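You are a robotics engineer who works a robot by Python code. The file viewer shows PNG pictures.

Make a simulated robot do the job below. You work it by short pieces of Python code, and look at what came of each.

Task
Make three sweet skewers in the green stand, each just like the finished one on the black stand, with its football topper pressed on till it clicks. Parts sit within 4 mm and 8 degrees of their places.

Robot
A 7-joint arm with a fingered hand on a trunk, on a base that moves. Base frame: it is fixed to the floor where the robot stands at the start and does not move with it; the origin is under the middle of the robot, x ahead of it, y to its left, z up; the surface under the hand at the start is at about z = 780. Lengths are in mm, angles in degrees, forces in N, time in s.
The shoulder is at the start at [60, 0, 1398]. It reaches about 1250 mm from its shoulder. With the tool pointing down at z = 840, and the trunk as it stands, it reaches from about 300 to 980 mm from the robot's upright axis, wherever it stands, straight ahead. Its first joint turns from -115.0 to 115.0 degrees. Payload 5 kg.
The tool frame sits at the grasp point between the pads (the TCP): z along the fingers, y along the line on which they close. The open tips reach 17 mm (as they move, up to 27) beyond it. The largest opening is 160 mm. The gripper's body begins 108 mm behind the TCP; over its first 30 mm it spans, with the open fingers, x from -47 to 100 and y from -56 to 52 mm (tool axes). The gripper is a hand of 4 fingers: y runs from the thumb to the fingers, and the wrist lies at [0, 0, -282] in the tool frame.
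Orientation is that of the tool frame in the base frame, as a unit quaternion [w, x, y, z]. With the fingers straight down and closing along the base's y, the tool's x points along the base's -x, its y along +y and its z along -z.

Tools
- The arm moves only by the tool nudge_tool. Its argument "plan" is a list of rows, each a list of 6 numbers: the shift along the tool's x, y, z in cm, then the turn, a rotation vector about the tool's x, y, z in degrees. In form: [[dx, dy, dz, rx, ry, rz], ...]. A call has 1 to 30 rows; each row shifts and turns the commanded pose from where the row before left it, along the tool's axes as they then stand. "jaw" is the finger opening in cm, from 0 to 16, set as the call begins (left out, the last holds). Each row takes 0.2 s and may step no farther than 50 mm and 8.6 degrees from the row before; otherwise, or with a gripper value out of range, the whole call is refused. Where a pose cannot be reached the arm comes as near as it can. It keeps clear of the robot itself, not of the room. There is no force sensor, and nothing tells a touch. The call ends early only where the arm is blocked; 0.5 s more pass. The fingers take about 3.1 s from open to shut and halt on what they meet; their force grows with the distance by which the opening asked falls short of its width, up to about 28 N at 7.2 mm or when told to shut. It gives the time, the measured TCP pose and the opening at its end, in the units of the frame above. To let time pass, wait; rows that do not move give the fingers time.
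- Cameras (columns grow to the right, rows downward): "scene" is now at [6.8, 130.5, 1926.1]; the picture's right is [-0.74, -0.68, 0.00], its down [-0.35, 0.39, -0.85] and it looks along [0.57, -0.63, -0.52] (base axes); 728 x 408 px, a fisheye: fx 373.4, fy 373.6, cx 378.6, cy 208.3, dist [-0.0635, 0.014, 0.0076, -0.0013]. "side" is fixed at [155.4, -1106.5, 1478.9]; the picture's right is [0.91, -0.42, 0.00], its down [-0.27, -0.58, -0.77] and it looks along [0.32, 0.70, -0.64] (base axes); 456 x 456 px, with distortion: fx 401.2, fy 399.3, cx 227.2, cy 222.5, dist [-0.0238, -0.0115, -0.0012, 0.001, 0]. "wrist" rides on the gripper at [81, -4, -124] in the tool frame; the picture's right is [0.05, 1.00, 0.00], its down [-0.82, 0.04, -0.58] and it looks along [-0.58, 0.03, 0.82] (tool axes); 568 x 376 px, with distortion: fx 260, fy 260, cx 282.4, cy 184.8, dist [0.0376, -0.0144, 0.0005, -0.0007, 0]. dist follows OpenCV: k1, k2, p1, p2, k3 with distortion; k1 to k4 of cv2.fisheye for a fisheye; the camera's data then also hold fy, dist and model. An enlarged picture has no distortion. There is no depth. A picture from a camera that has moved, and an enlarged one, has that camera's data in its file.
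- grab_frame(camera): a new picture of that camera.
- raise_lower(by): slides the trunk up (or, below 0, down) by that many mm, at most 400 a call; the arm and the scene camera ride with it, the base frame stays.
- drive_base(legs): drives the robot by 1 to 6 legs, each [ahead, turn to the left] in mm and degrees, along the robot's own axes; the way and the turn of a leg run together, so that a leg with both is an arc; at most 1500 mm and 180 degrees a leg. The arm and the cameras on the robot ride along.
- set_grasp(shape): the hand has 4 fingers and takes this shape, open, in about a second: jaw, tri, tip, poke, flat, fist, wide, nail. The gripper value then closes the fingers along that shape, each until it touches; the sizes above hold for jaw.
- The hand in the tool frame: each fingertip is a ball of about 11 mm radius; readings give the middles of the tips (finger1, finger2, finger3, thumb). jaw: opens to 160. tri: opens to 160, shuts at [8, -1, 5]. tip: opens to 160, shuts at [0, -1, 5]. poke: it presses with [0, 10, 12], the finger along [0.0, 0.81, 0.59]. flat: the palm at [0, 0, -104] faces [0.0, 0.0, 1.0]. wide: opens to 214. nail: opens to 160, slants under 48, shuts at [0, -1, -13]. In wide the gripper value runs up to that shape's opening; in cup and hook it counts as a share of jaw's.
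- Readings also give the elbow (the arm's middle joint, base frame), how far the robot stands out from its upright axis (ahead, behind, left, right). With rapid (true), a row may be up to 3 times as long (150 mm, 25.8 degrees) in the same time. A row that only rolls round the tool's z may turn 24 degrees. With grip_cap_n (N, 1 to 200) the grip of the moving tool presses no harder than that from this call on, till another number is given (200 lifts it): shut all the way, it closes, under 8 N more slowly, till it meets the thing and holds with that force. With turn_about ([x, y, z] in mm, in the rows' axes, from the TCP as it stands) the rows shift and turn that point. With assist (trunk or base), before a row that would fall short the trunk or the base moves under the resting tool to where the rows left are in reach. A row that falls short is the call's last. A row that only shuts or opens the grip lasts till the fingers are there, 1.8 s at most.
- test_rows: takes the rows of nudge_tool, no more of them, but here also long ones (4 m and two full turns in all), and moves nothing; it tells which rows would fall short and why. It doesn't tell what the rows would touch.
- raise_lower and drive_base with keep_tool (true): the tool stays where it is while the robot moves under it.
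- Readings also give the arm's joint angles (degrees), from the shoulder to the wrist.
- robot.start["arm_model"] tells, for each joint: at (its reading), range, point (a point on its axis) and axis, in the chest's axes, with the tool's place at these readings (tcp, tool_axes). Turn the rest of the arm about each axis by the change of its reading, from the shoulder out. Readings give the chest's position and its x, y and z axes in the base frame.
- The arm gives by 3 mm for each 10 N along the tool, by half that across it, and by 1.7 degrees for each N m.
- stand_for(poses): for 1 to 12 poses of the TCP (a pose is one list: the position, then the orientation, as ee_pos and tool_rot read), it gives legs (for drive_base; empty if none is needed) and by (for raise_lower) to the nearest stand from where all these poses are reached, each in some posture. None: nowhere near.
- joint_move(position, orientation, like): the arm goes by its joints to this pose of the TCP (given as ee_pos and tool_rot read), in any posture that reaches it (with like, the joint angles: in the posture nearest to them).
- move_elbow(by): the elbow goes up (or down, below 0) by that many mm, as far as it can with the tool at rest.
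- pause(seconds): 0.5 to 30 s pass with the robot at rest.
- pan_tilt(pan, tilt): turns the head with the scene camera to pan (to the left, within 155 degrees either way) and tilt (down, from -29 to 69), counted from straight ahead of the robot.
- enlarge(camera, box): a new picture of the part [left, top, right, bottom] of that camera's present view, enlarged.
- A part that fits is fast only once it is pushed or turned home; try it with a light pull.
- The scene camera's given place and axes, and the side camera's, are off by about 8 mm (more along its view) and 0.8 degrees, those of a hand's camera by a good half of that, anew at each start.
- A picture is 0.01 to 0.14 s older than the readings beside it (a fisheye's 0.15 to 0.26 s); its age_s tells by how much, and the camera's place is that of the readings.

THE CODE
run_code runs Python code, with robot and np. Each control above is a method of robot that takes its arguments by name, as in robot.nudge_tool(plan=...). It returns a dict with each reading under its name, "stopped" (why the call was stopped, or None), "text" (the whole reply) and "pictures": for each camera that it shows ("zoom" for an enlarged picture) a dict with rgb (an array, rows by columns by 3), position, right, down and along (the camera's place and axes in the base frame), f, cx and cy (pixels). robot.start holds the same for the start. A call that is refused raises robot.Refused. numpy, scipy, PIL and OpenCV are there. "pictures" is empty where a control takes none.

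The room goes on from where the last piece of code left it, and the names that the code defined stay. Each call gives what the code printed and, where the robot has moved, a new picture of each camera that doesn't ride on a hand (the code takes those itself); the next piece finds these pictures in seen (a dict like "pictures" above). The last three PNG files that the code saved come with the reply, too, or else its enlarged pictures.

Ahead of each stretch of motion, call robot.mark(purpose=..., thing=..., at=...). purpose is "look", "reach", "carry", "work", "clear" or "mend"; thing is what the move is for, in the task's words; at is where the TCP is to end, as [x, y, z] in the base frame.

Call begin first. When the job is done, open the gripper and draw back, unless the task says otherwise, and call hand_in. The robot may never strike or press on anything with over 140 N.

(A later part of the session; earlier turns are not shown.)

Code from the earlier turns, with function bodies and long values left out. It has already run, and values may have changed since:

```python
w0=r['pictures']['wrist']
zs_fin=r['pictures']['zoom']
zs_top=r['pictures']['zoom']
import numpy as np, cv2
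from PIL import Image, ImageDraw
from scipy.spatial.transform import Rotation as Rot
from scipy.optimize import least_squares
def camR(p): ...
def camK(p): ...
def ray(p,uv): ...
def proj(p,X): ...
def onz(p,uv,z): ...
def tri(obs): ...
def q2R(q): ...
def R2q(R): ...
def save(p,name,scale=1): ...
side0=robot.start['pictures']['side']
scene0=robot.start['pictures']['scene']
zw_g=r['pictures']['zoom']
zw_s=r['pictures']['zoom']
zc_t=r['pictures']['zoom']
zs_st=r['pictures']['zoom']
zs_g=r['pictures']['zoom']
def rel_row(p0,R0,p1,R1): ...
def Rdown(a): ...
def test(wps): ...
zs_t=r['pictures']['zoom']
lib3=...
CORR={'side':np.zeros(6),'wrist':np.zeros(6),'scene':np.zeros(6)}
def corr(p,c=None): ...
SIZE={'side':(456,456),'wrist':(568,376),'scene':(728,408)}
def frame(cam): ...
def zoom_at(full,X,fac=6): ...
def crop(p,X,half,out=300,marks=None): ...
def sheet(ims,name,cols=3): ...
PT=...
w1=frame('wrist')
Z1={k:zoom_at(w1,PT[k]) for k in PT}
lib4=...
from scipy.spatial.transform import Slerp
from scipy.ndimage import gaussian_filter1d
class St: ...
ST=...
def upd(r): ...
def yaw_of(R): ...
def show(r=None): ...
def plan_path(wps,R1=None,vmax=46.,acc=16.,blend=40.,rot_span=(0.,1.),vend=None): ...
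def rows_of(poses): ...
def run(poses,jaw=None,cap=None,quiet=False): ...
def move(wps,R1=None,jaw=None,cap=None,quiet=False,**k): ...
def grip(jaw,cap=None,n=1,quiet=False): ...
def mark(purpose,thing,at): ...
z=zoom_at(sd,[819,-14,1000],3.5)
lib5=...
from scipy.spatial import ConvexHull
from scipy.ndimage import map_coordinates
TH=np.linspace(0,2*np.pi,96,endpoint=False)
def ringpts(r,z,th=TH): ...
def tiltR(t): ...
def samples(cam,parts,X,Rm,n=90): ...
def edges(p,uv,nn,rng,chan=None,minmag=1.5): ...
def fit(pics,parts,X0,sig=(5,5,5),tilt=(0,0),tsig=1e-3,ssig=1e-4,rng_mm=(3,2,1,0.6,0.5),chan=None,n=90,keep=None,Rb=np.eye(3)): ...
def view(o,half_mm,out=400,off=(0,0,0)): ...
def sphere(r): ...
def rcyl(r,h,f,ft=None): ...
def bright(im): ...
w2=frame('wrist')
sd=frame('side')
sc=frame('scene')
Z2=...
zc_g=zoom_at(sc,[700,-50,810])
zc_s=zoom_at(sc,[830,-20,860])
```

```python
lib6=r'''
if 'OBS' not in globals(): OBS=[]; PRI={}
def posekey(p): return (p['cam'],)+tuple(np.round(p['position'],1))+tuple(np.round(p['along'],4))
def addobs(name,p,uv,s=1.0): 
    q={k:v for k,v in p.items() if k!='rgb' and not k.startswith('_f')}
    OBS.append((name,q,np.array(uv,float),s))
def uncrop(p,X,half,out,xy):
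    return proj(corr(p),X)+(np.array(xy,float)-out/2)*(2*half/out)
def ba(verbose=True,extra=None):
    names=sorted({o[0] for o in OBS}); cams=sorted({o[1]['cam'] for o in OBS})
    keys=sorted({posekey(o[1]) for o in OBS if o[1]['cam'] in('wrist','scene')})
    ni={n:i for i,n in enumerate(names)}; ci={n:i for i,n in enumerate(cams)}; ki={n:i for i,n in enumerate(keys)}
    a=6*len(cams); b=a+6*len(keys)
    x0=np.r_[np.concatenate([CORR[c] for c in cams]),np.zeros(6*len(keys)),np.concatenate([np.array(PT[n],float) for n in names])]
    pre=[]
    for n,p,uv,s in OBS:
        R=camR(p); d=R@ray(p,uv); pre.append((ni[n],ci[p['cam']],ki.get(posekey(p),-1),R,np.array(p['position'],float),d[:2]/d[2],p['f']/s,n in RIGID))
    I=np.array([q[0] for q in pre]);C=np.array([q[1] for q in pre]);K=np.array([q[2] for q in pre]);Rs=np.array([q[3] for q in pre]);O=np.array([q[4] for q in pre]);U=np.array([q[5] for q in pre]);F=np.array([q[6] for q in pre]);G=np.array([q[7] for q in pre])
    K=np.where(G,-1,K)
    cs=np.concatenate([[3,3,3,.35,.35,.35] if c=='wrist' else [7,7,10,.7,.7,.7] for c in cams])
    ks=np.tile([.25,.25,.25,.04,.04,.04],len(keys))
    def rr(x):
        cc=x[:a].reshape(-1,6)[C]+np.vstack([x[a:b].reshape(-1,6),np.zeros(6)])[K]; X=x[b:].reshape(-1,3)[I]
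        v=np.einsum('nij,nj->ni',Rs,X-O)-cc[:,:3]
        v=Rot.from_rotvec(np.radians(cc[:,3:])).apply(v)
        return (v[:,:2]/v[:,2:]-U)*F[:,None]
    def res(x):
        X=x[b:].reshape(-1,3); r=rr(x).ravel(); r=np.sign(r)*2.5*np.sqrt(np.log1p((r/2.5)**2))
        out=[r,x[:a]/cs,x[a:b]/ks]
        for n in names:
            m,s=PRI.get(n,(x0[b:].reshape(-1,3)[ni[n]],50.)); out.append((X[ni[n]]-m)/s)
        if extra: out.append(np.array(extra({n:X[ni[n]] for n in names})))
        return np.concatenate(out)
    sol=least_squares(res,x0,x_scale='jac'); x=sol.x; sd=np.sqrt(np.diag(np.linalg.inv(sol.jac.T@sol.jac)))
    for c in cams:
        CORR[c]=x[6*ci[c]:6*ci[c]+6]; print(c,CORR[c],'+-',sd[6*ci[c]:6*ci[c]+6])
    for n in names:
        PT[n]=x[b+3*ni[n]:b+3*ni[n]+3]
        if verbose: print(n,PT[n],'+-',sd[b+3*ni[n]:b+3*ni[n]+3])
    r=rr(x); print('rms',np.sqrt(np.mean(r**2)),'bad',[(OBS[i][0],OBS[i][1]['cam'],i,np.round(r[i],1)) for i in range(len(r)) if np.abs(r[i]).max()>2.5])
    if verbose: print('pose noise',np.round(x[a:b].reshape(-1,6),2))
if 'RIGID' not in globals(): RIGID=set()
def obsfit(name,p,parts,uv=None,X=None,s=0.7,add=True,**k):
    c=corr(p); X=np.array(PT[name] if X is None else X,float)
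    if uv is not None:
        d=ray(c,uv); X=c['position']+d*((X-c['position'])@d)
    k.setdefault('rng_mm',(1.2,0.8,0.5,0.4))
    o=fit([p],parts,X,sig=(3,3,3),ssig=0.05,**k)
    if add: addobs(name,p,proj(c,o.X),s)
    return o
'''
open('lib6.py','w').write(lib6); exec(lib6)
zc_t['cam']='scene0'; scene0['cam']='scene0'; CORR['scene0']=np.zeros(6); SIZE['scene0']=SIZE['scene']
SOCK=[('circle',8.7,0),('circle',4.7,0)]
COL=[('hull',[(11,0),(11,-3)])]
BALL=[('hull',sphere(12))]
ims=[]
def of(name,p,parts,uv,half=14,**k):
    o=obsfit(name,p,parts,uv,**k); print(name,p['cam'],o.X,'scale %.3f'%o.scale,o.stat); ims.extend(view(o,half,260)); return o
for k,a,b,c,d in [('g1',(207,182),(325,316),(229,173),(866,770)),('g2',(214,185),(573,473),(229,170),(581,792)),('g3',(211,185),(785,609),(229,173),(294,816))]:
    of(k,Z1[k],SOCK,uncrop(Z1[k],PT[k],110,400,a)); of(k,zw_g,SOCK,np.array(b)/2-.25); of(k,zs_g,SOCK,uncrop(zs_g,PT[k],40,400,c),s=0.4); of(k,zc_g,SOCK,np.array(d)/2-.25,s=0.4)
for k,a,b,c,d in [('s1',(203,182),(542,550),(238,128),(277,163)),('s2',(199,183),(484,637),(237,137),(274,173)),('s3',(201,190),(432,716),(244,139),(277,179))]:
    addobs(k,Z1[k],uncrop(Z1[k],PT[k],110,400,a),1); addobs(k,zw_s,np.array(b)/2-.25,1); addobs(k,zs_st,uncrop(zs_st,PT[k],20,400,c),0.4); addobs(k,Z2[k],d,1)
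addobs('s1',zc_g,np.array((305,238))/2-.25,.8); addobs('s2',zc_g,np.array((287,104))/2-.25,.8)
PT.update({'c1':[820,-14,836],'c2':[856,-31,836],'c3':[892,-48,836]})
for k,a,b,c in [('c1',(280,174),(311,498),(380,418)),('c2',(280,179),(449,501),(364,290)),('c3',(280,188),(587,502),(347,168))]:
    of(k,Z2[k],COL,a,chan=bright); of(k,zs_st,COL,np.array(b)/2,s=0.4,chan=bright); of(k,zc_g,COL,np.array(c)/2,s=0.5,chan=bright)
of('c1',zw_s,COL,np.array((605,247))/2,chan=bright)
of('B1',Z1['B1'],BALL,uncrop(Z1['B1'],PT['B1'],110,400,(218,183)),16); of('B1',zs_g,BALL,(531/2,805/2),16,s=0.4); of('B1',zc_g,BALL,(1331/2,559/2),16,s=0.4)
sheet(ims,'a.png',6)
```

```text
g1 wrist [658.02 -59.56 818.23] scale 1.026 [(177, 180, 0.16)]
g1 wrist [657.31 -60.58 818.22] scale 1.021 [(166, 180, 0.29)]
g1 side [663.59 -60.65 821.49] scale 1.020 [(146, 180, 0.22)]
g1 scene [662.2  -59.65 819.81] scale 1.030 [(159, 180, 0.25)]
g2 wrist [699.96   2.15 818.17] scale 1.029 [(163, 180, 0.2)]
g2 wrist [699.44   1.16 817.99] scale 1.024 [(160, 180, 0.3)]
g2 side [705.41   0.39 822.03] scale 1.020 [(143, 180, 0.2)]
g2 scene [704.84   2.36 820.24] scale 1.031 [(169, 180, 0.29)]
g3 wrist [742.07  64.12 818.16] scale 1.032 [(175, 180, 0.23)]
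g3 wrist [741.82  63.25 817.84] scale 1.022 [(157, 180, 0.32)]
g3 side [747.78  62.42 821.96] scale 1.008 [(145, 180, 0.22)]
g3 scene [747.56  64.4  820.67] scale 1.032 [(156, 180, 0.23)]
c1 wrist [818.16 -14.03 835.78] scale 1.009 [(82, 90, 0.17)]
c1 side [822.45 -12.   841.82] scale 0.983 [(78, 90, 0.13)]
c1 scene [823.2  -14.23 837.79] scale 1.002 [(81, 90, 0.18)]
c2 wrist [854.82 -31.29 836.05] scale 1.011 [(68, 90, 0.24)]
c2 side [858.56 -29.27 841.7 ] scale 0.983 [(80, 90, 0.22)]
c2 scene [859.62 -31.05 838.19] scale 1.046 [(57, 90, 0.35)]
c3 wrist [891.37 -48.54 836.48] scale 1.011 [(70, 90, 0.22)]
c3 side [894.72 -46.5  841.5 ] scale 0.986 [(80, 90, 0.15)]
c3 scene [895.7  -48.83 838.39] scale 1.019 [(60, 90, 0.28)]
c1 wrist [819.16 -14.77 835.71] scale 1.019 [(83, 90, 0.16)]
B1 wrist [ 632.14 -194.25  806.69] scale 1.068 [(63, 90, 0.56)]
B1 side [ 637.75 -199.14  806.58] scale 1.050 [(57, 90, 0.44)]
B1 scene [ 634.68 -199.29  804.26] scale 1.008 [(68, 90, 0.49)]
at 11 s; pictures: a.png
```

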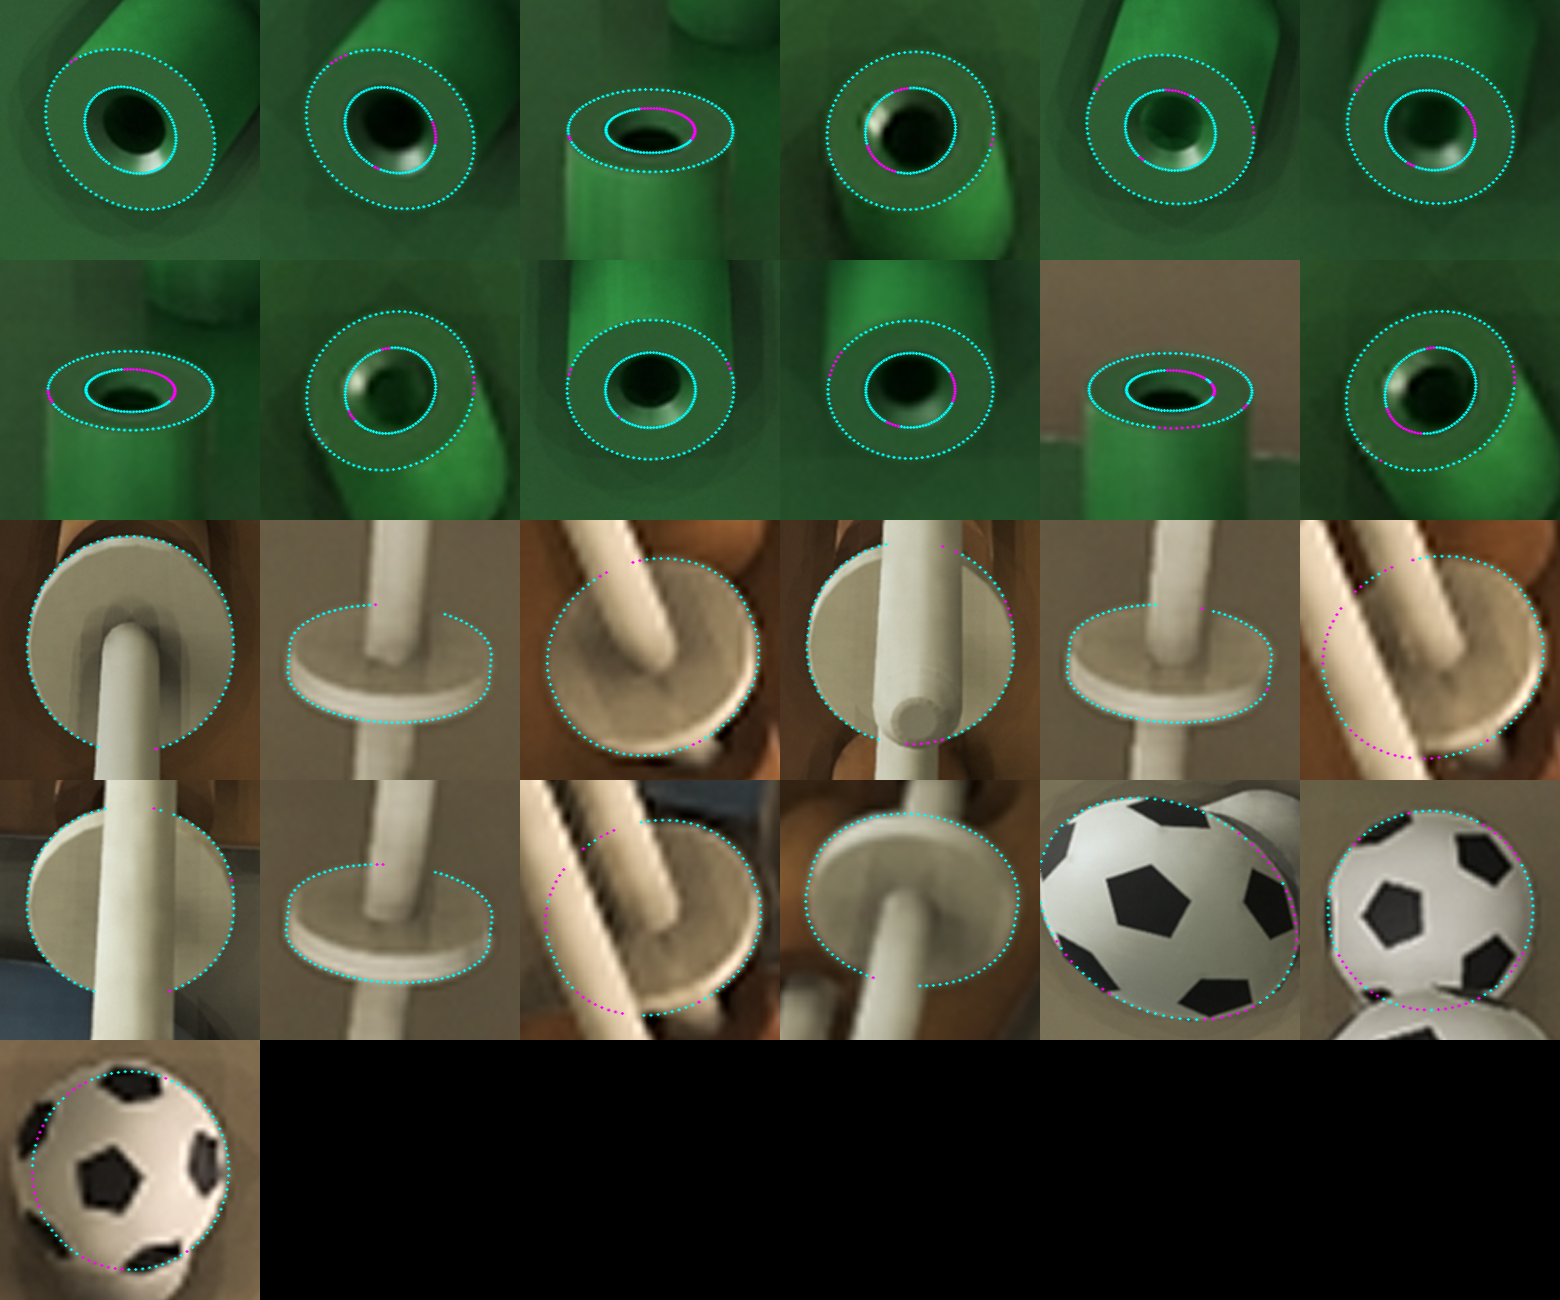

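```python
OBS[:]=[o for o in OBS if o[0]!='B1']
SOCK=[('circle',9,0),('circle',4.85,0)]; BALL=[('hull',sphere(13))]
ims=[]
of('B1',Z1['B1'],BALL,uncrop(Z1['B1'],PT['B1'],110,400,(218,183)),18); of('B1',zs_g,BALL,(531/2,805/2),18,s=0.4); of('B1',zc_g,BALL,(1331/2,559/2),18,s=0.4)
# tool pose from the wrist camera's given pose
wst=robot.start['pictures']['wrist']
Rt0=np.array(robot.start['arm_model']['tool_axes']).T
print(Rt0, q2R(robot.start['tool_rot']))
Rtc=camR(wst)@Rt0     # camera axes (rows) in the tool frame
ptc=Rt0.T@(wst['position']-np.array(robot.start['ee_pos']))
print(Rtc.round(4),ptc)
def tool_of(p):
    R=camR(p).T@Rtc; return np.array(p['position'])-R@ptc,R
tp,tR=tool_of(w2); print(tp,np.degrees(Rot.from_matrix(tR@ST.cR.T).as_rotvec()),ST.p)
zt=Z2['tips']
Xf=tp+tR@[0,26,6]; Xt=tp+tR@[0,-28,4]
print(proj(zt,Xf),proj(zt,Xt))
def arc(dirn,lim):
    def k(p,c,q,W,e,nn): return nn@np.array(dirn)/np.linalg.norm(dirn)>np.cos(np.radians(lim))
    return k
o1=obsfit('f',zt,[('hull',sphere(11))],uv=(460,178),X=Xf,add=False,keep=arc((-1,0.1),65),rng_mm=(2.5,1.5,1,.5,.4),n=200); print(o1.X-Xf,o1.scale,o1.stat, proj(zt,o1.X))
o2=obsfit('t',zt,[('hull',sphere(12))],uv=(68,160),X=Xt,add=False,keep=arc((1,0),50),rng_mm=(2.5,1.5,1,.5,.4),n=200); print(o2.X-Xt,o2.scale,o2.stat, proj(zt,o2.X))
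ims+=view(o1,18,260)+view(o2,18,260)
sheet(ims,'a.png',5)
ba()
print(proj(corr(zt),Xf),proj(corr(zt),Xt))
```

```text
B1 wrist [ 633.57 -197.57  801.89] scale 0.991 [(80, 90, 0.33)]
B1 side [ 637.59 -199.47  805.93] scale 0.984 [(58, 90, 0.31)]
B1 scene [ 635.74 -198.47  804.06] scale 0.995 [(66, 90, 0.3)]
[[-1. -0. -0.]
 [-0.  1.  0.]
 [ 0.  0. -1.]] [[-1. -0.  0.]
 [-0.  1.  0.]
 [-0.  0. -1.]]
[[ 0.05  1.    0.  ]
 [-0.82  0.04 -0.58]
 [-0.58  0.03  0.82]] [  82.51   -4.94 -124.19]
[821.62 -13.26 977.76] [ 0.03  0.32 -0.09] [820.4 -13.4 977.4]
[462.71 198.75] [ 95.53 190.1 ]
[-0.39  0.22 -5.23] 0.9147145900625091 [(65, 200, 0.52)] [458.57 177.8 ]
[-5.56 -3.23 -0.49] 0.994284253282868 [(50, 200, 0.39)] [ 57.8 165. ]
scene [-1.7   6.18  3.03 -0.28 -0.2   0.56] +- [4.34 3.93 4.92 0.19 0.22 0.22]
side [-1.56  6.13 -5.61  0.04 -0.04  0.56] +- [4.46 5.61 4.74 0.24 0.21 0.19]
wrist [-1.28  1.65 -0.56 -0.13  0.16  0.09] +- [2.33 2.19 2.48 0.13 0.19 0.21]
B1 [ 634.36 -202.26  801.54] +- [1.26 1.63 3.27]
c1 [816.87 -15.85 839.95] +- [2.01 2.26 3.3 ]
c2 [853.16 -32.82 840.1 ] +- [2.09 2.24 3.34]
c3 [889.37 -49.98 840.26] +- [2.18 2.24 3.36]
g1 [659.25 -63.21 817.21] +- [1.6  1.99 3.23]
g2 [701.28  -0.97 817.35] +- [1.82 2.24 3.28]
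g3 [743.36  61.3  817.51] +- [2.07 2.52 3.36]
s1 [816.28 -15.7  942.23] +- [1.98 2.23 3.04]
s2 [852.71 -32.82 942.26] +- [2.06 2.22 3.07]
s3 [888.98 -49.85 942.41] +- [2.16 2.23 3.08]
rms 0.30253147389542884 bad []
pose noise [[-0.    0.01  0.   -0.   -0.    0.  ]
 [ 0.17  0.13  0.08  0.02 -0.03 -0.  ]
 [-0.17 -0.07 -0.11 -0.02  0.04 -0.  ]
 [-0.01 -0.05  0.03 -0.01 -0.01  0.  ]]
[473.8  190.44] [108.17 181.06]
at 11 s; pictures: a.png
```

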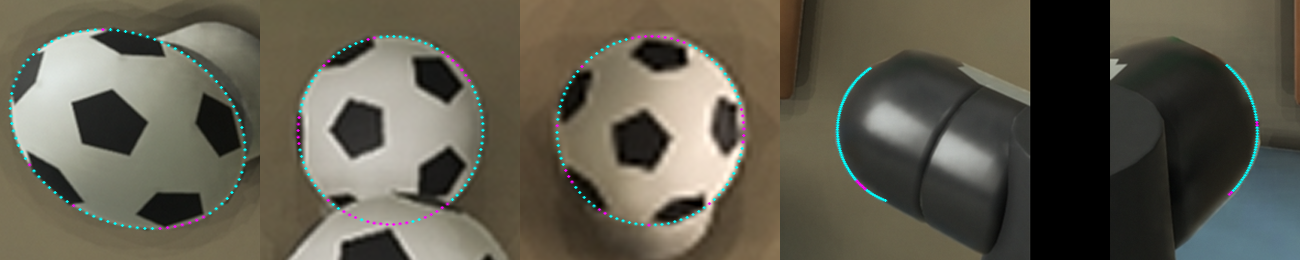

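```python
t=robot.test_rows(plan=[[0,0,0,0,0,0]]); print(t['text']); print([k for k in t])
ptc=np.array([81.,-4,-124.3])
zs_h=zoom_at(sd,ST.p+[0,0,-20]); 
tp,tR=tool_of(w2); print(tp)
tips_now=np.array([[30,123.7,-13.5],[0,26,6],[-30,123.7,-13.5],[0,-28,4]])
W=tp+tips_now@tR.T
ims=[crop(zs_h,ST.p+[0,0,-20],90,600,[(proj(corr(zs_h),W),(255,0,0))]),crop(zc_s,ST.p+tR@[0,50,0],200,600,[(proj(corr(zc_s),W),(255,0,0))])]
sheet(ims,'a.png',2)
tp0,tR0=tool_of(w1)
W0=tp0+np.array([[30,90.5,6],[0,90.5,6],[-30,90.5,6],[0,-92.5,4]])@tR0.T
sheet([crop(w1,W0[3],40,500,[(proj(corr(w1),W0),(255,0,0))]),crop(w1,W0[1],70,500,[(proj(corr(w1),W0),(255,0,0))])],'b.png',2)
```

```text
every row is in reach
fingertips at the last pose, as now bent (base frame): [[845.0, 111.0, 990.0], [830.0, 9.0, 970.0], [899.0, 86.0, 990.0], [805.0, -45.0, 972.0]]
['stopped', 'text', 'every row is in reach', 'fingertips at the last pose, as now bent (base frame)', 'pictures']
[819.85 -13.47 977.66]
at 11 s; pictures: scene, side, a.png, b.png
```

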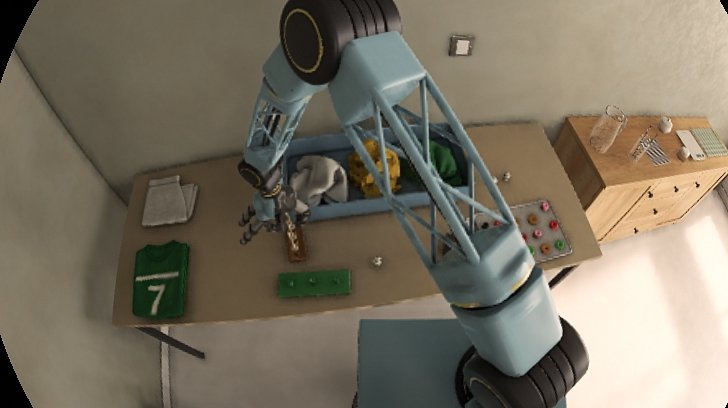

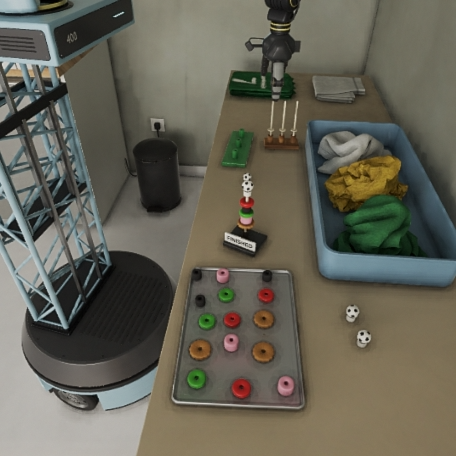

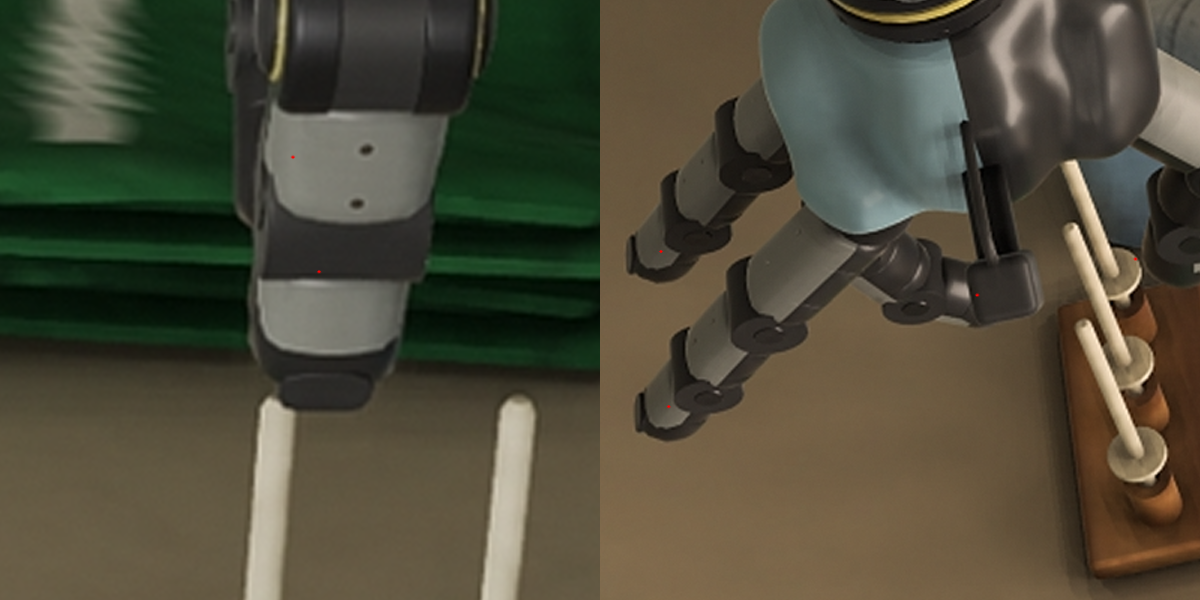

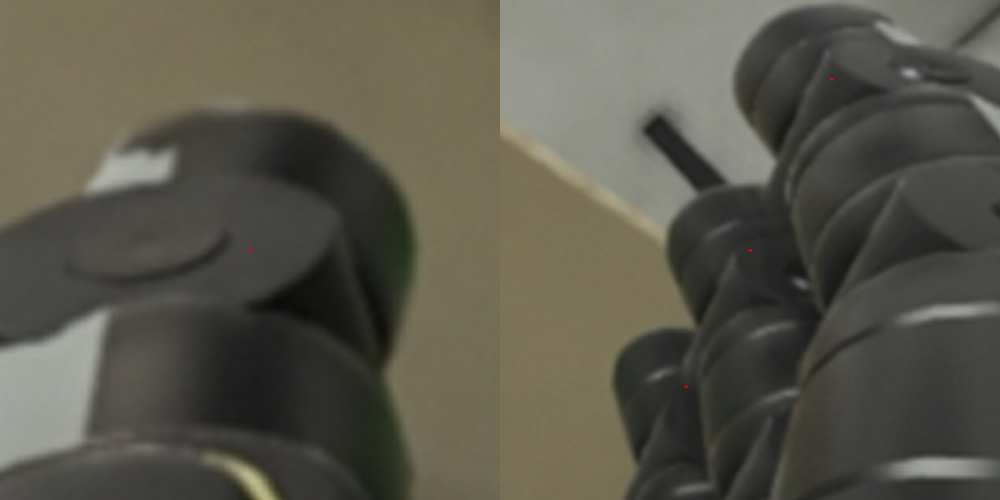

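```python
ims=[]
def tipobs(name,p,t,rad,dirn,lim,uv=None,s=1.0,half=18):
    tp,tR=tool_of(p); X=tp+tR@np.array(t,float)
    c=corr(p); X0=X.copy()
    if uv is not None:
        d=ray(c,uv); X0=c['position']+d*((X-c['position'])@d)
    o=fit([p],[('hull',sphere(rad))],X0,sig=(3,3,3),ssig=0.002,keep=arc(dirn,lim),rng_mm=(3,2,1,.5,.4),n=200)
    PT[name]=X; PRI[name]=(X,0.4); RIGID.add(name)
    OBS[:]=[q for q in OBS if q[0]!=name]
    addobs(name,p,proj(c,o.X),s); print(name,tR.T@(o.X-X),o.stat); ims.extend(view(o,half,300))
tipobs('f2a',zt,[0,26.6,6],10.2,(-1,0.1),65,(458.6,177.8),1.5)
tipobs('ta',zt,[0,-33.7,4],12,(1,0),50,(57.8,165),2.5)
tipobs('f1b',w1,[30,90.5,6],10.2,(-1,-0.2),60,s=0.7,half=25)
tipobs('f2b',w1,[0,90.5,6],10.2,(-1,-0.4),50,s=0.7,half=25)
tipobs('f3b',w1,[-30,90.5,6],10.2,(-1,-0.4),50,s=0.7,half=25)
tipobs('tb',w1,[0,-92.5,4],12,(1,-0.5),50,s=0.7,half=25)
sheet(ims,'a.png',3)
ba()
sheet([crop(zs_h,ST.p+[0,0,-20],90,600,[(proj(corr(zs_h),tp+np.array([[0,26.6,6],[0,-33.7,4],[12,-33.7,4],[-12,-33.7,4]])@tR.T),(255,0,0))])],'b.png')
```

```text
f2a [-0.16 -1.64  1.17] [(64, 200, 0.52)]
ta [ 1.03 -0.46 -0.42] [(50, 200, 0.38)]
f1b [ 0.48 -2.68 -0.17] [(61, 200, 0.13)]
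f2b [-0.05 -1.9   1.12] [(44, 200, 0.21)]
f3b [-0.38 -1.71  1.24] [(50, 200, 0.14)]
tb [ 0.87  1.53 -0.19] [(54, 200, 0.15)]
scene [-1.7   5.86 -0.99 -0.31 -0.18  0.62] +- [3.76 3.66 2.15 0.19 0.19 0.15]
side [-0.9   5.27 -8.38  0.01  0.01  0.63] +- [3.85 5.34 3.3  0.22 0.17 0.15]
wrist [-0.33  2.42 -3.06 -0.11  0.15  0.16] +- [0.53 0.42 0.52 0.12 0.14 0.12]
B1 [ 634.09 -201.8   803.53] +- [0.6  0.87 1.27]
c1 [816.62 -14.82 842.1 ] +- [0.63 0.48 1.12]
c2 [852.97 -31.78 842.28] +- [0.71 0.5  1.19]
c3 [889.26 -48.93 842.46] +- [0.79 0.54 1.24]
f1b [ 578.34  143.09 1012.58] +- [0.32 0.34 0.37]
f2a [831.05  10.32 971.6 ] +- [0.31 0.27 0.37]
f2b [ 608.54  143.36 1012.68] +- [0.33 0.34 0.36]
f3b [ 638.68  143.7  1012.87] +- [0.35 0.34 0.36]
g1 [658.84 -62.46 819.23] +- [0.54 0.57 1.08]
g2 [700.85  -0.06 819.41] +- [0.58 0.52 1.06]
g3 [742.89  62.36 819.61] +- [0.7  0.54 1.12]
s1 [816.03 -14.62 944.5 ] +- [0.59 0.36 0.89]
s2 [852.53 -31.73 944.55] +- [0.7  0.42 0.95]
s3 [888.87 -48.74 944.72] +- [0.79 0.48 0.99]
ta [805.48 -44.07 973.74] +- [0.32 0.33 0.37]
tb [ 610.81  -39.35 1014.28] +- [0.34 0.36 0.38]
rms 0.3055657148554203 bad []
pose noise [[-0.    0.01 -0.   -0.   -0.    0.  ]
 [ 0.18  0.14  0.08  0.02 -0.03  0.  ]
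 [-0.15 -0.06 -0.09 -0.01  0.04  0.  ]
 [-0.05 -0.05  0.02 -0.01 -0.    0.  ]]
at 11 s; pictures: a.png, b.png
```

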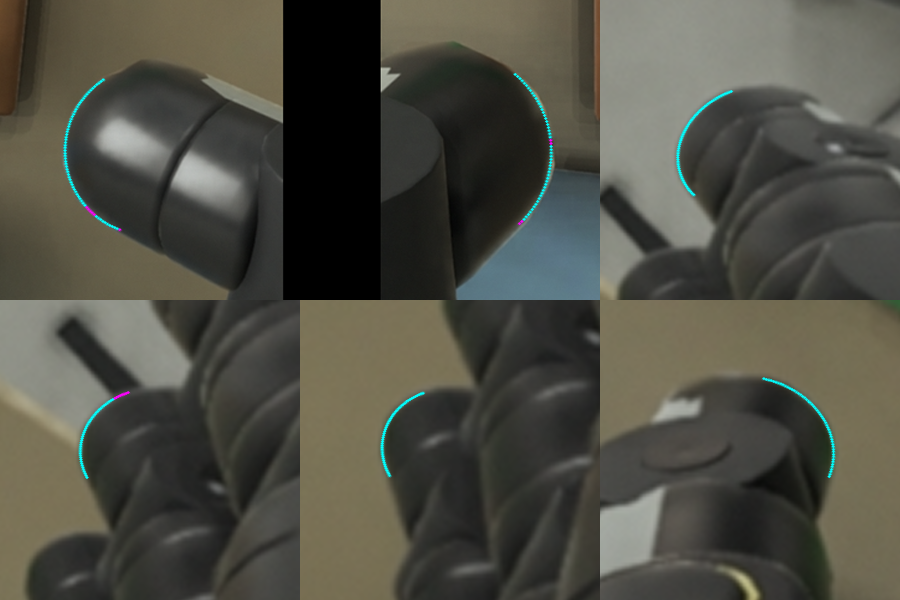

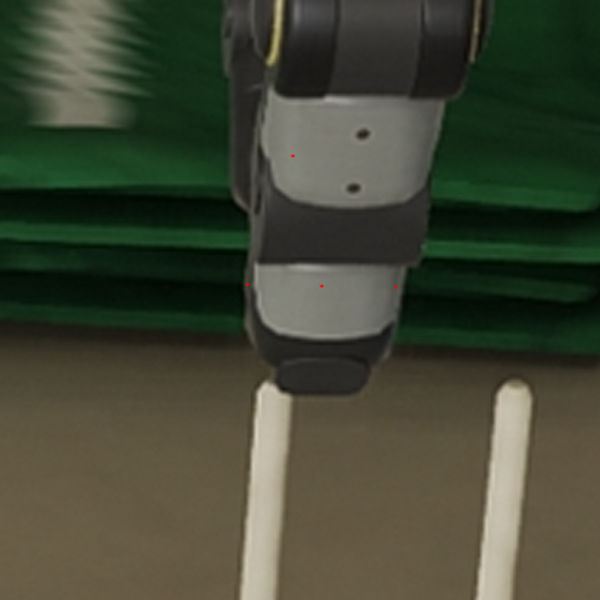

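```python
ST.cp=(tp+ST.p)/2; ST.cR=tR.copy()
s1=PT['c1']+(PT['s1']-PT['c1'])*0.37
tgt=np.r_[s1[:2],885]
mark('reach','skewer stick 1',tgt)
r=move([np.r_[s1[:2],955],tgt],Rdown(65),jaw=22,blend=15,vmax=25,acc=8)
w3=frame('wrist'); print(*tool_of(w3))
tp,tR=tool_of(w3)
z3=zoom_at(w3,tp+tR@[0,0,15],4); save(z3,'a.png',2)
sd=frame('side'); z=zoom_at(sd,tgt); save(z,'b.png',2)
print(tR.T@(np.r_[s1[:2],880]-tp))
```

```text
t 13.1 ee [816.6 -14.4 884.1] err [ 0.2   0.35 -0.9 ] rot err [-0.05 -0.22  0.29] yaw 65.3 w 23.6 stop None
   tips [[30.0, 122.3, -13.5], [0.6, 21.4, 6.0], [-29.5, 124.3, -14.0], [0.9, -24.6, 4.1]] j [-37.3, 63.3, 10.4, 98.7, -27.8, 20.3, -36.6] chest [119.9, -42.8, 1396.7]
[814.98 -14.38 883.75] [[-0.91  0.42  0.  ]
 [ 0.42  0.91  0.  ]
 [-0.    0.   -1.  ]]
[-1.44  0.25  3.75]
at 13 s; pictures: scene, side, a.png, b.png
```

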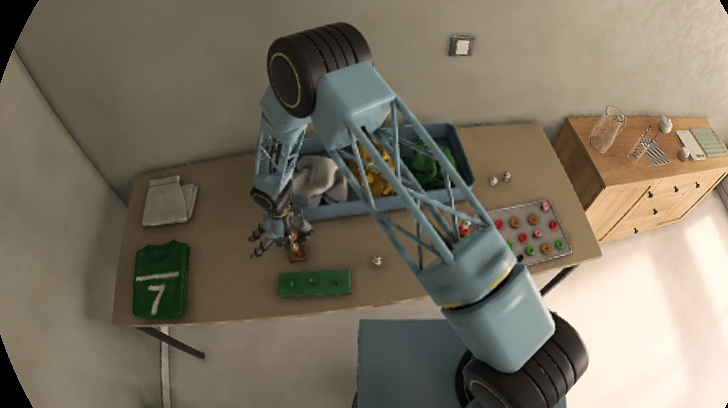

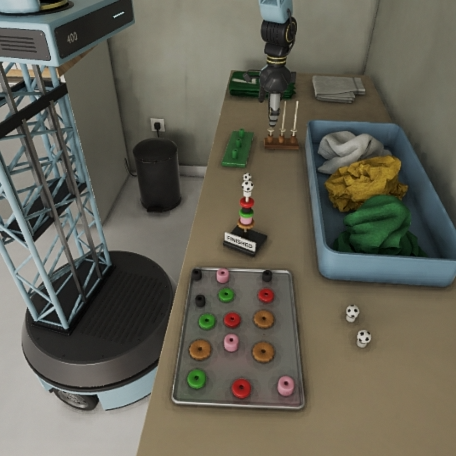

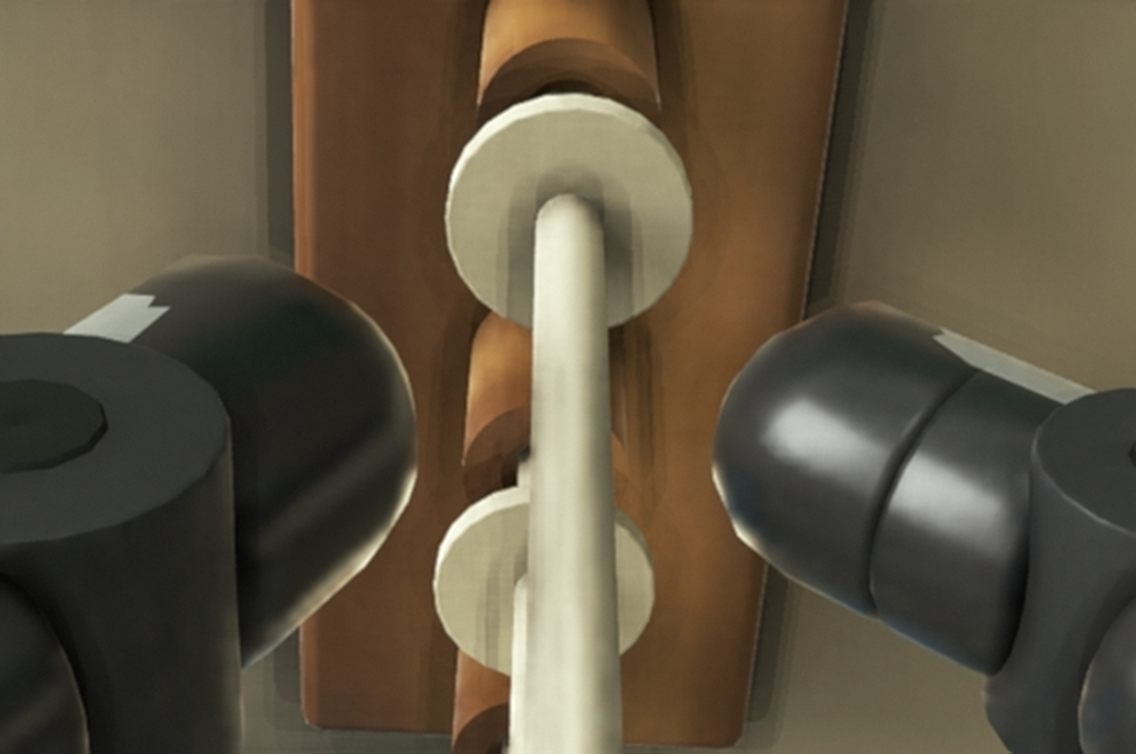

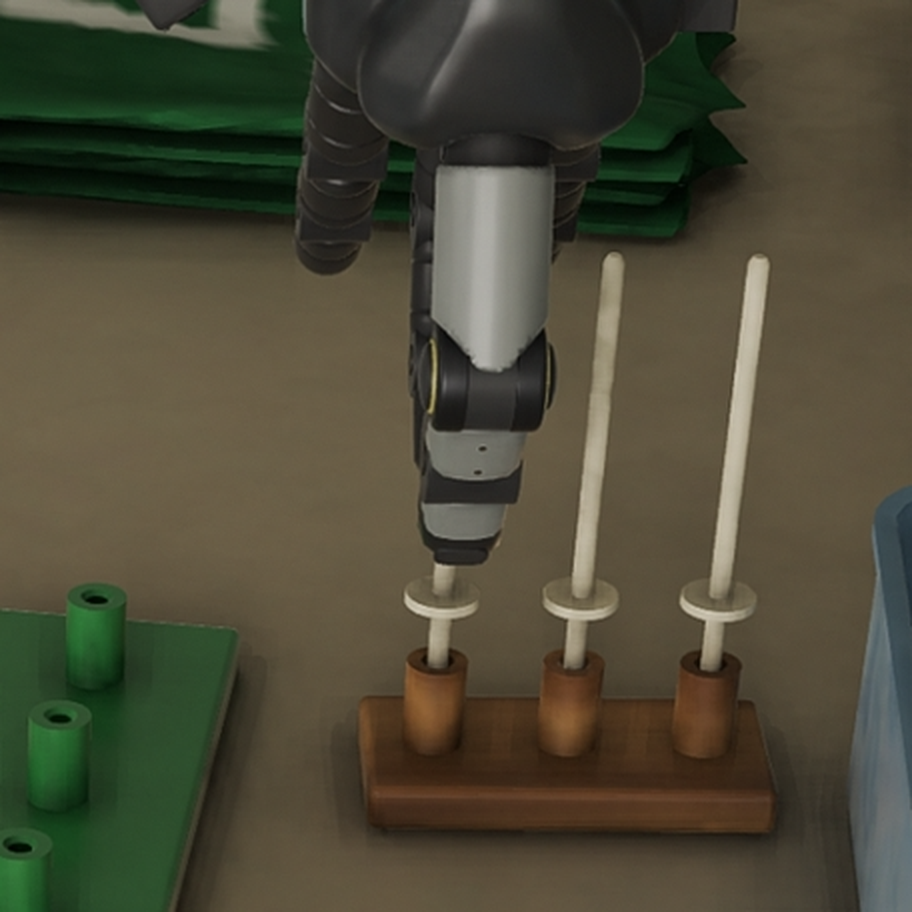

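```python
ims=[]
z3b=zoom_at(w3,PT['c2'],4)
o=obsfit('c1',z3,COL,chan=bright,rng_mm=(2.5,1.5,.8,.5,.4)); ims+=view(o,16,300); c=corr(z3); X=onz(c,proj(c,o.X),PT['c1'][2]); print(X-PT['c1'],o.scale,'tool',tR.T@(X-tp))
o=obsfit('c2',z3b,COL,chan=bright,rng_mm=(2.5,1.5,.8,.5,.4)); ims+=view(o,16,300); X=onz(c,proj(c,o.X),PT['c2'][2]); print(X-PT['c2'],o.scale)
T=np.array([[0,-24.6,4],[12,-24.6,4],[-12,-24.6,4]])
ims.append(crop(z,tgt,45,600,[(proj(corr(z),tp+T@tR.T),(255,0,0)),(proj(corr(z),ST.p+T@ST.R.T),(0,255,0))]))
sheet(ims,'a.png',3)
print(robot.test_rows(plan=[[0,0,0,0,0,0]])['text'])
w3b=frame('wrist'); print(w3['position'],w3b['position'],w3['along'],w3b['along'],w3['age_s'])
```

```text
[-1.69  0.72  0.  ] 1.0008886769589826 tool [ 0.23  0.09 41.65]
[-1.67  0.69  0.  ] 1.0029789595337961
every row is in reach
fingertips at the last pose, as now bent (base frame): [[841.0, 109.0, 897.0], [825.0, 3.0, 878.0], [895.0, 83.0, 897.0], [806.0, -37.0, 879.0]]
[ 739.3   15.4 1007.9] [ 739.3   15.4 1007.9] [ 0.54 -0.21 -0.82] [ 0.54 -0.21 -0.82] 0.031
at 13 s; pictures: scene, side, a.png
```

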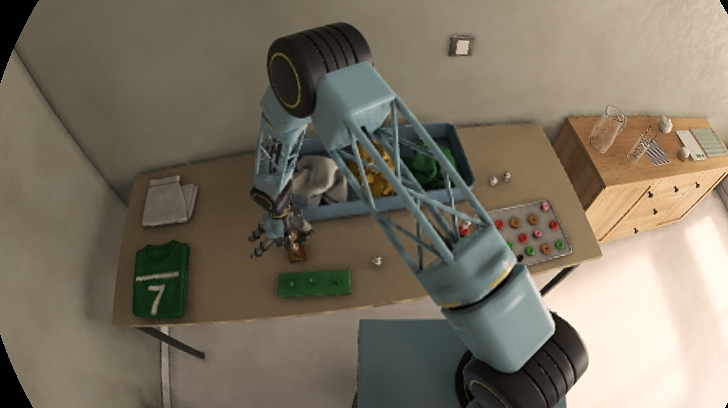

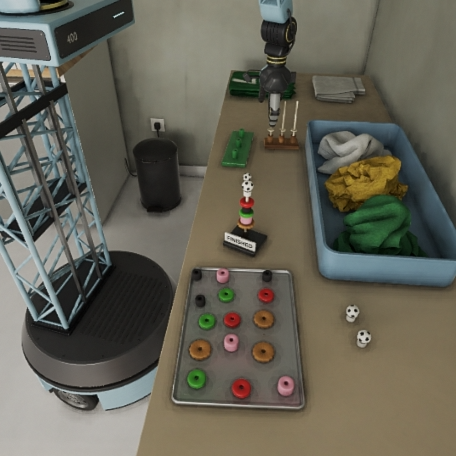

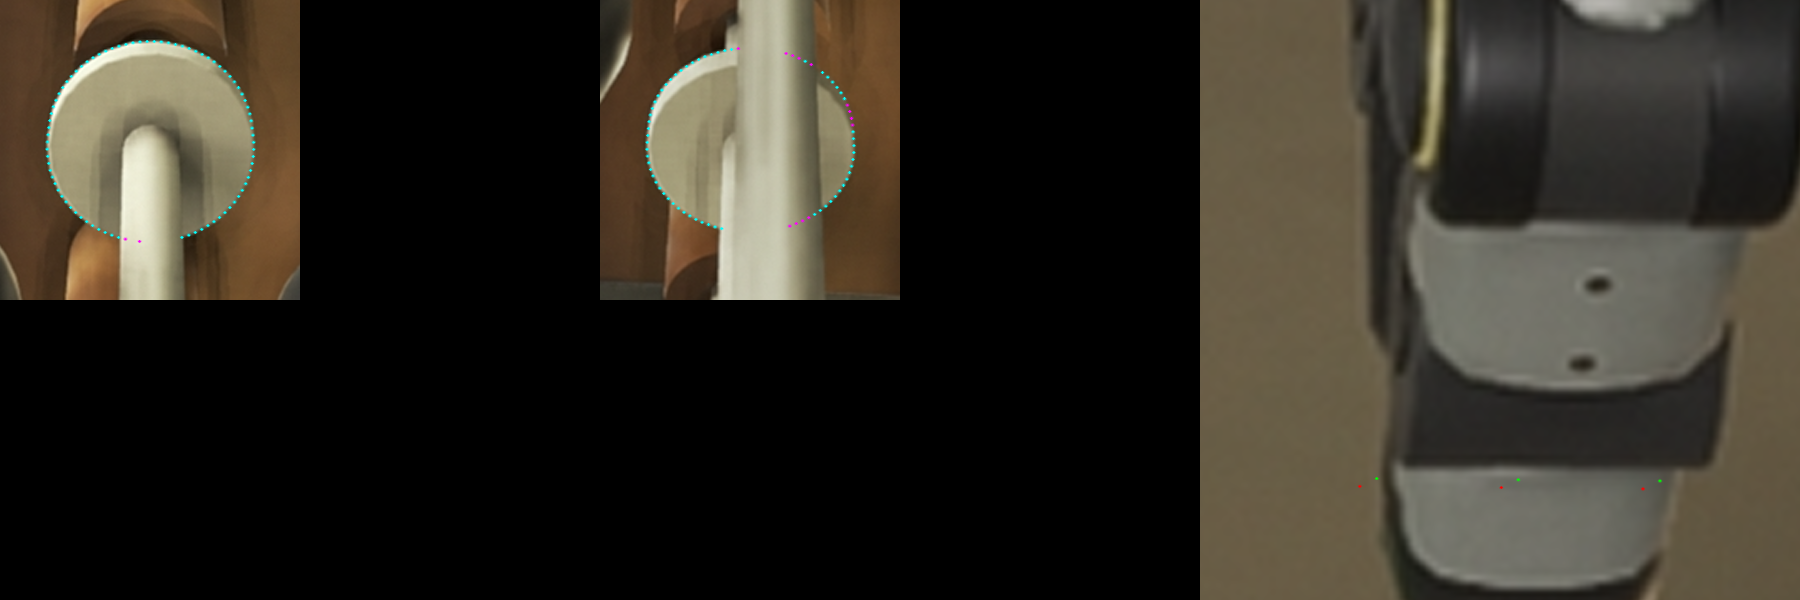

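```python
lib6=lib6.replace("[.25,.25,.25,.04,.04,.04]","[.7,.7,.6,.12,.12,.12]"); open('lib6.py','w').write(lib6); exec(lib6)
LOG=[]
def log(w): LOG.append((ST.cp.copy(),ST.cR.copy(),ST.p.copy(),ST.R.copy(),*tool_of(w),posekey(w)))
log(w3)
r=grip(0,cap=12)
```

```text
t 14.6 ee [817.  -14.1 883.8] err [ 0.6   0.65 -1.2 ] rot err [ 0.04 -0.36  0.29] yaw 65.3 w 4.5 stop None
   tips [[30.4, 119.0, -10.0], [0.1, 9.7, 5.0], [-30.6, 119.2, -9.8], [0.0, -13.9, 4.5]] j [-37.3, 63.4, 10.4, 98.7, -27.8, 20.2, -36.6] chest [120.1, -42.7, 1396.6]
at 15 s; pictures: scene, side
```

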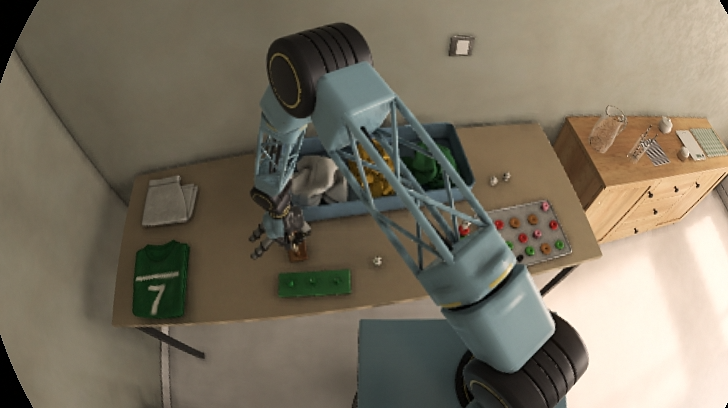

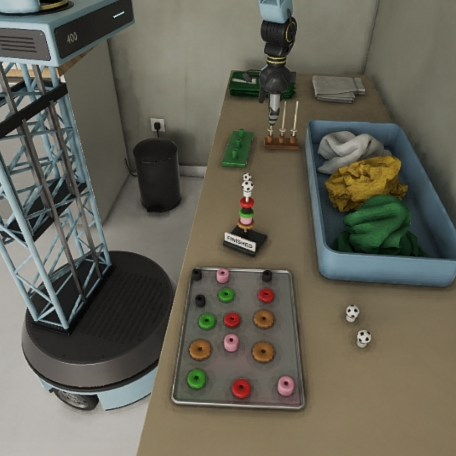

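```python
w4=frame('wrist'); log(w4); tp,tR=tool_of(w4); print(tp,np.degrees(Rot.from_matrix(tR@ST.cR.T).as_rotvec()))
z4=zoom_at(w4,tp+tR@[0,0,15],4); save(z4,'a.png',2); save(w4,'b.png',2)
o=obsfit('c1',z4,COL,chan=bright,rng_mm=(2.5,1.5,.8,.5,.4),add=False); c=corr(z4); X=onz(c,proj(c,o.X),PT['c1'][2]); print(X-PT['c1'],o.scale,'tool',tR.T@(X-tp))
```

```text
[815.39 -14.17 883.51] [ 0.15 -0.22  0.39]
[-1.51  0.31  0.  ] 1.0024374269619378 tool [ 0.21 -0.59 41.41]
at 15 s; pictures: a.png, b.png
```

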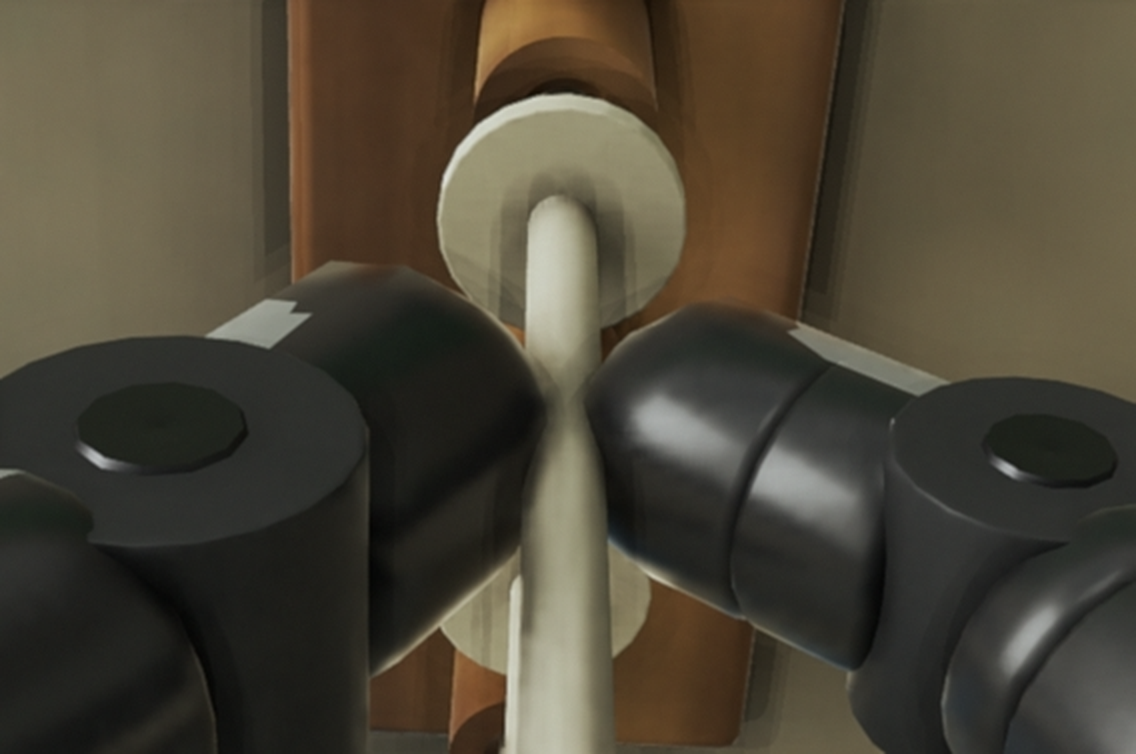

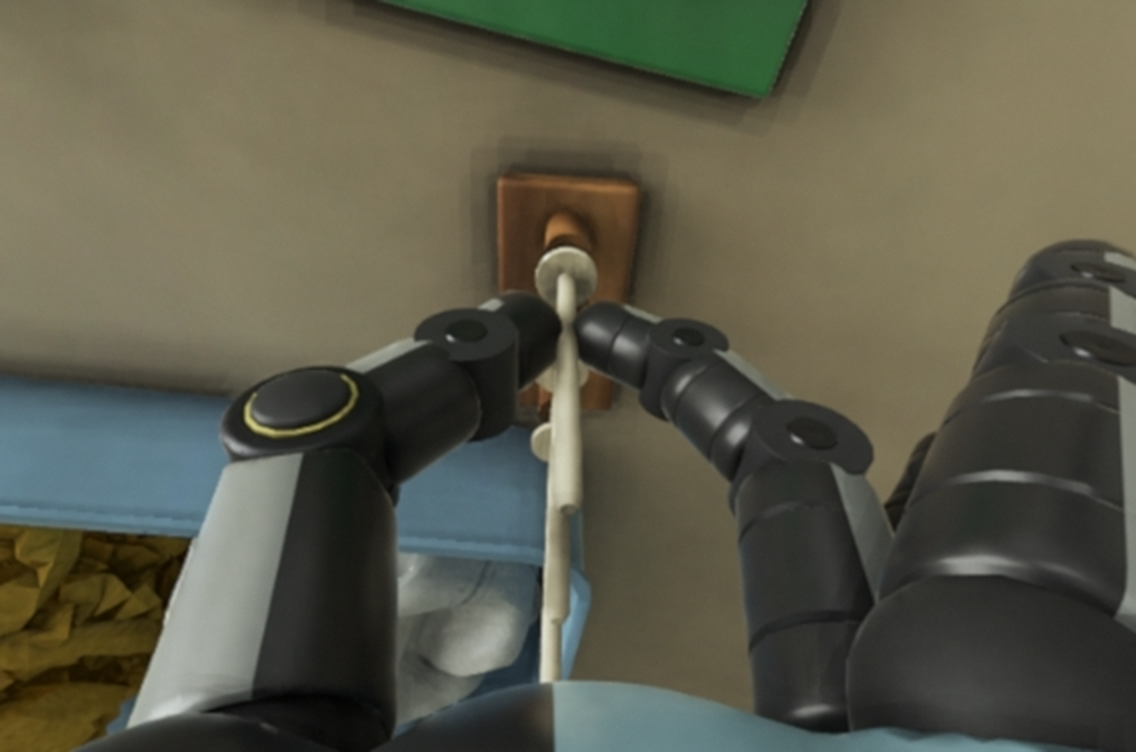

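```python
g=PT['g1']; tgt=np.r_[g[:2],930]
mark('carry','skewer stick 1',tgt)
r=move([ST.cp+[0,0,65],np.r_[g[:2],950],tgt],Rdown(120),blend=[24,30],vmax=32,acc=8,rot_span=(0.16,0.97))
w5=frame('wrist'); log(w5); tp,tR=tool_of(w5); print(tp,np.degrees(Rot.from_matrix(tR@ST.cR.T).as_rotvec()))
z5=zoom_at(w5,g+[0,0,25],5); save(z5,'a.png',2)
sd=frame('side'); zs5=zoom_at(sd,g+[0,0,70]); save(zs5,'b.png',2)
sc=frame('scene'); zc5=zoom_at(sc,g+[0,0,40]); save(zc5,'c.png',1)
```

```text
t 17.5 ee [658.8 -62.5 928. ] err [-0.04 -0.04 -2.  ] rot err [-0.08 -0.14 -0.09] yaw 119.9 w 3.7 stop None
   tips [[30.1, 95.1, 3.8], [0.1, 9.7, 5.0], [-30.0, 105.0, 0.2], [0.0, -13.9, 4.5]] j [-36.6, 52.7, 5.5, 124.3, -55.5, 5.3, -64.1] chest [119.9, -42.7, 1396.7]
[657.99 -62.5  927.26] [ 0.14 -0.22  0.03]
at 17 s; pictures: scene, side, a.png, b.png, c.png
```

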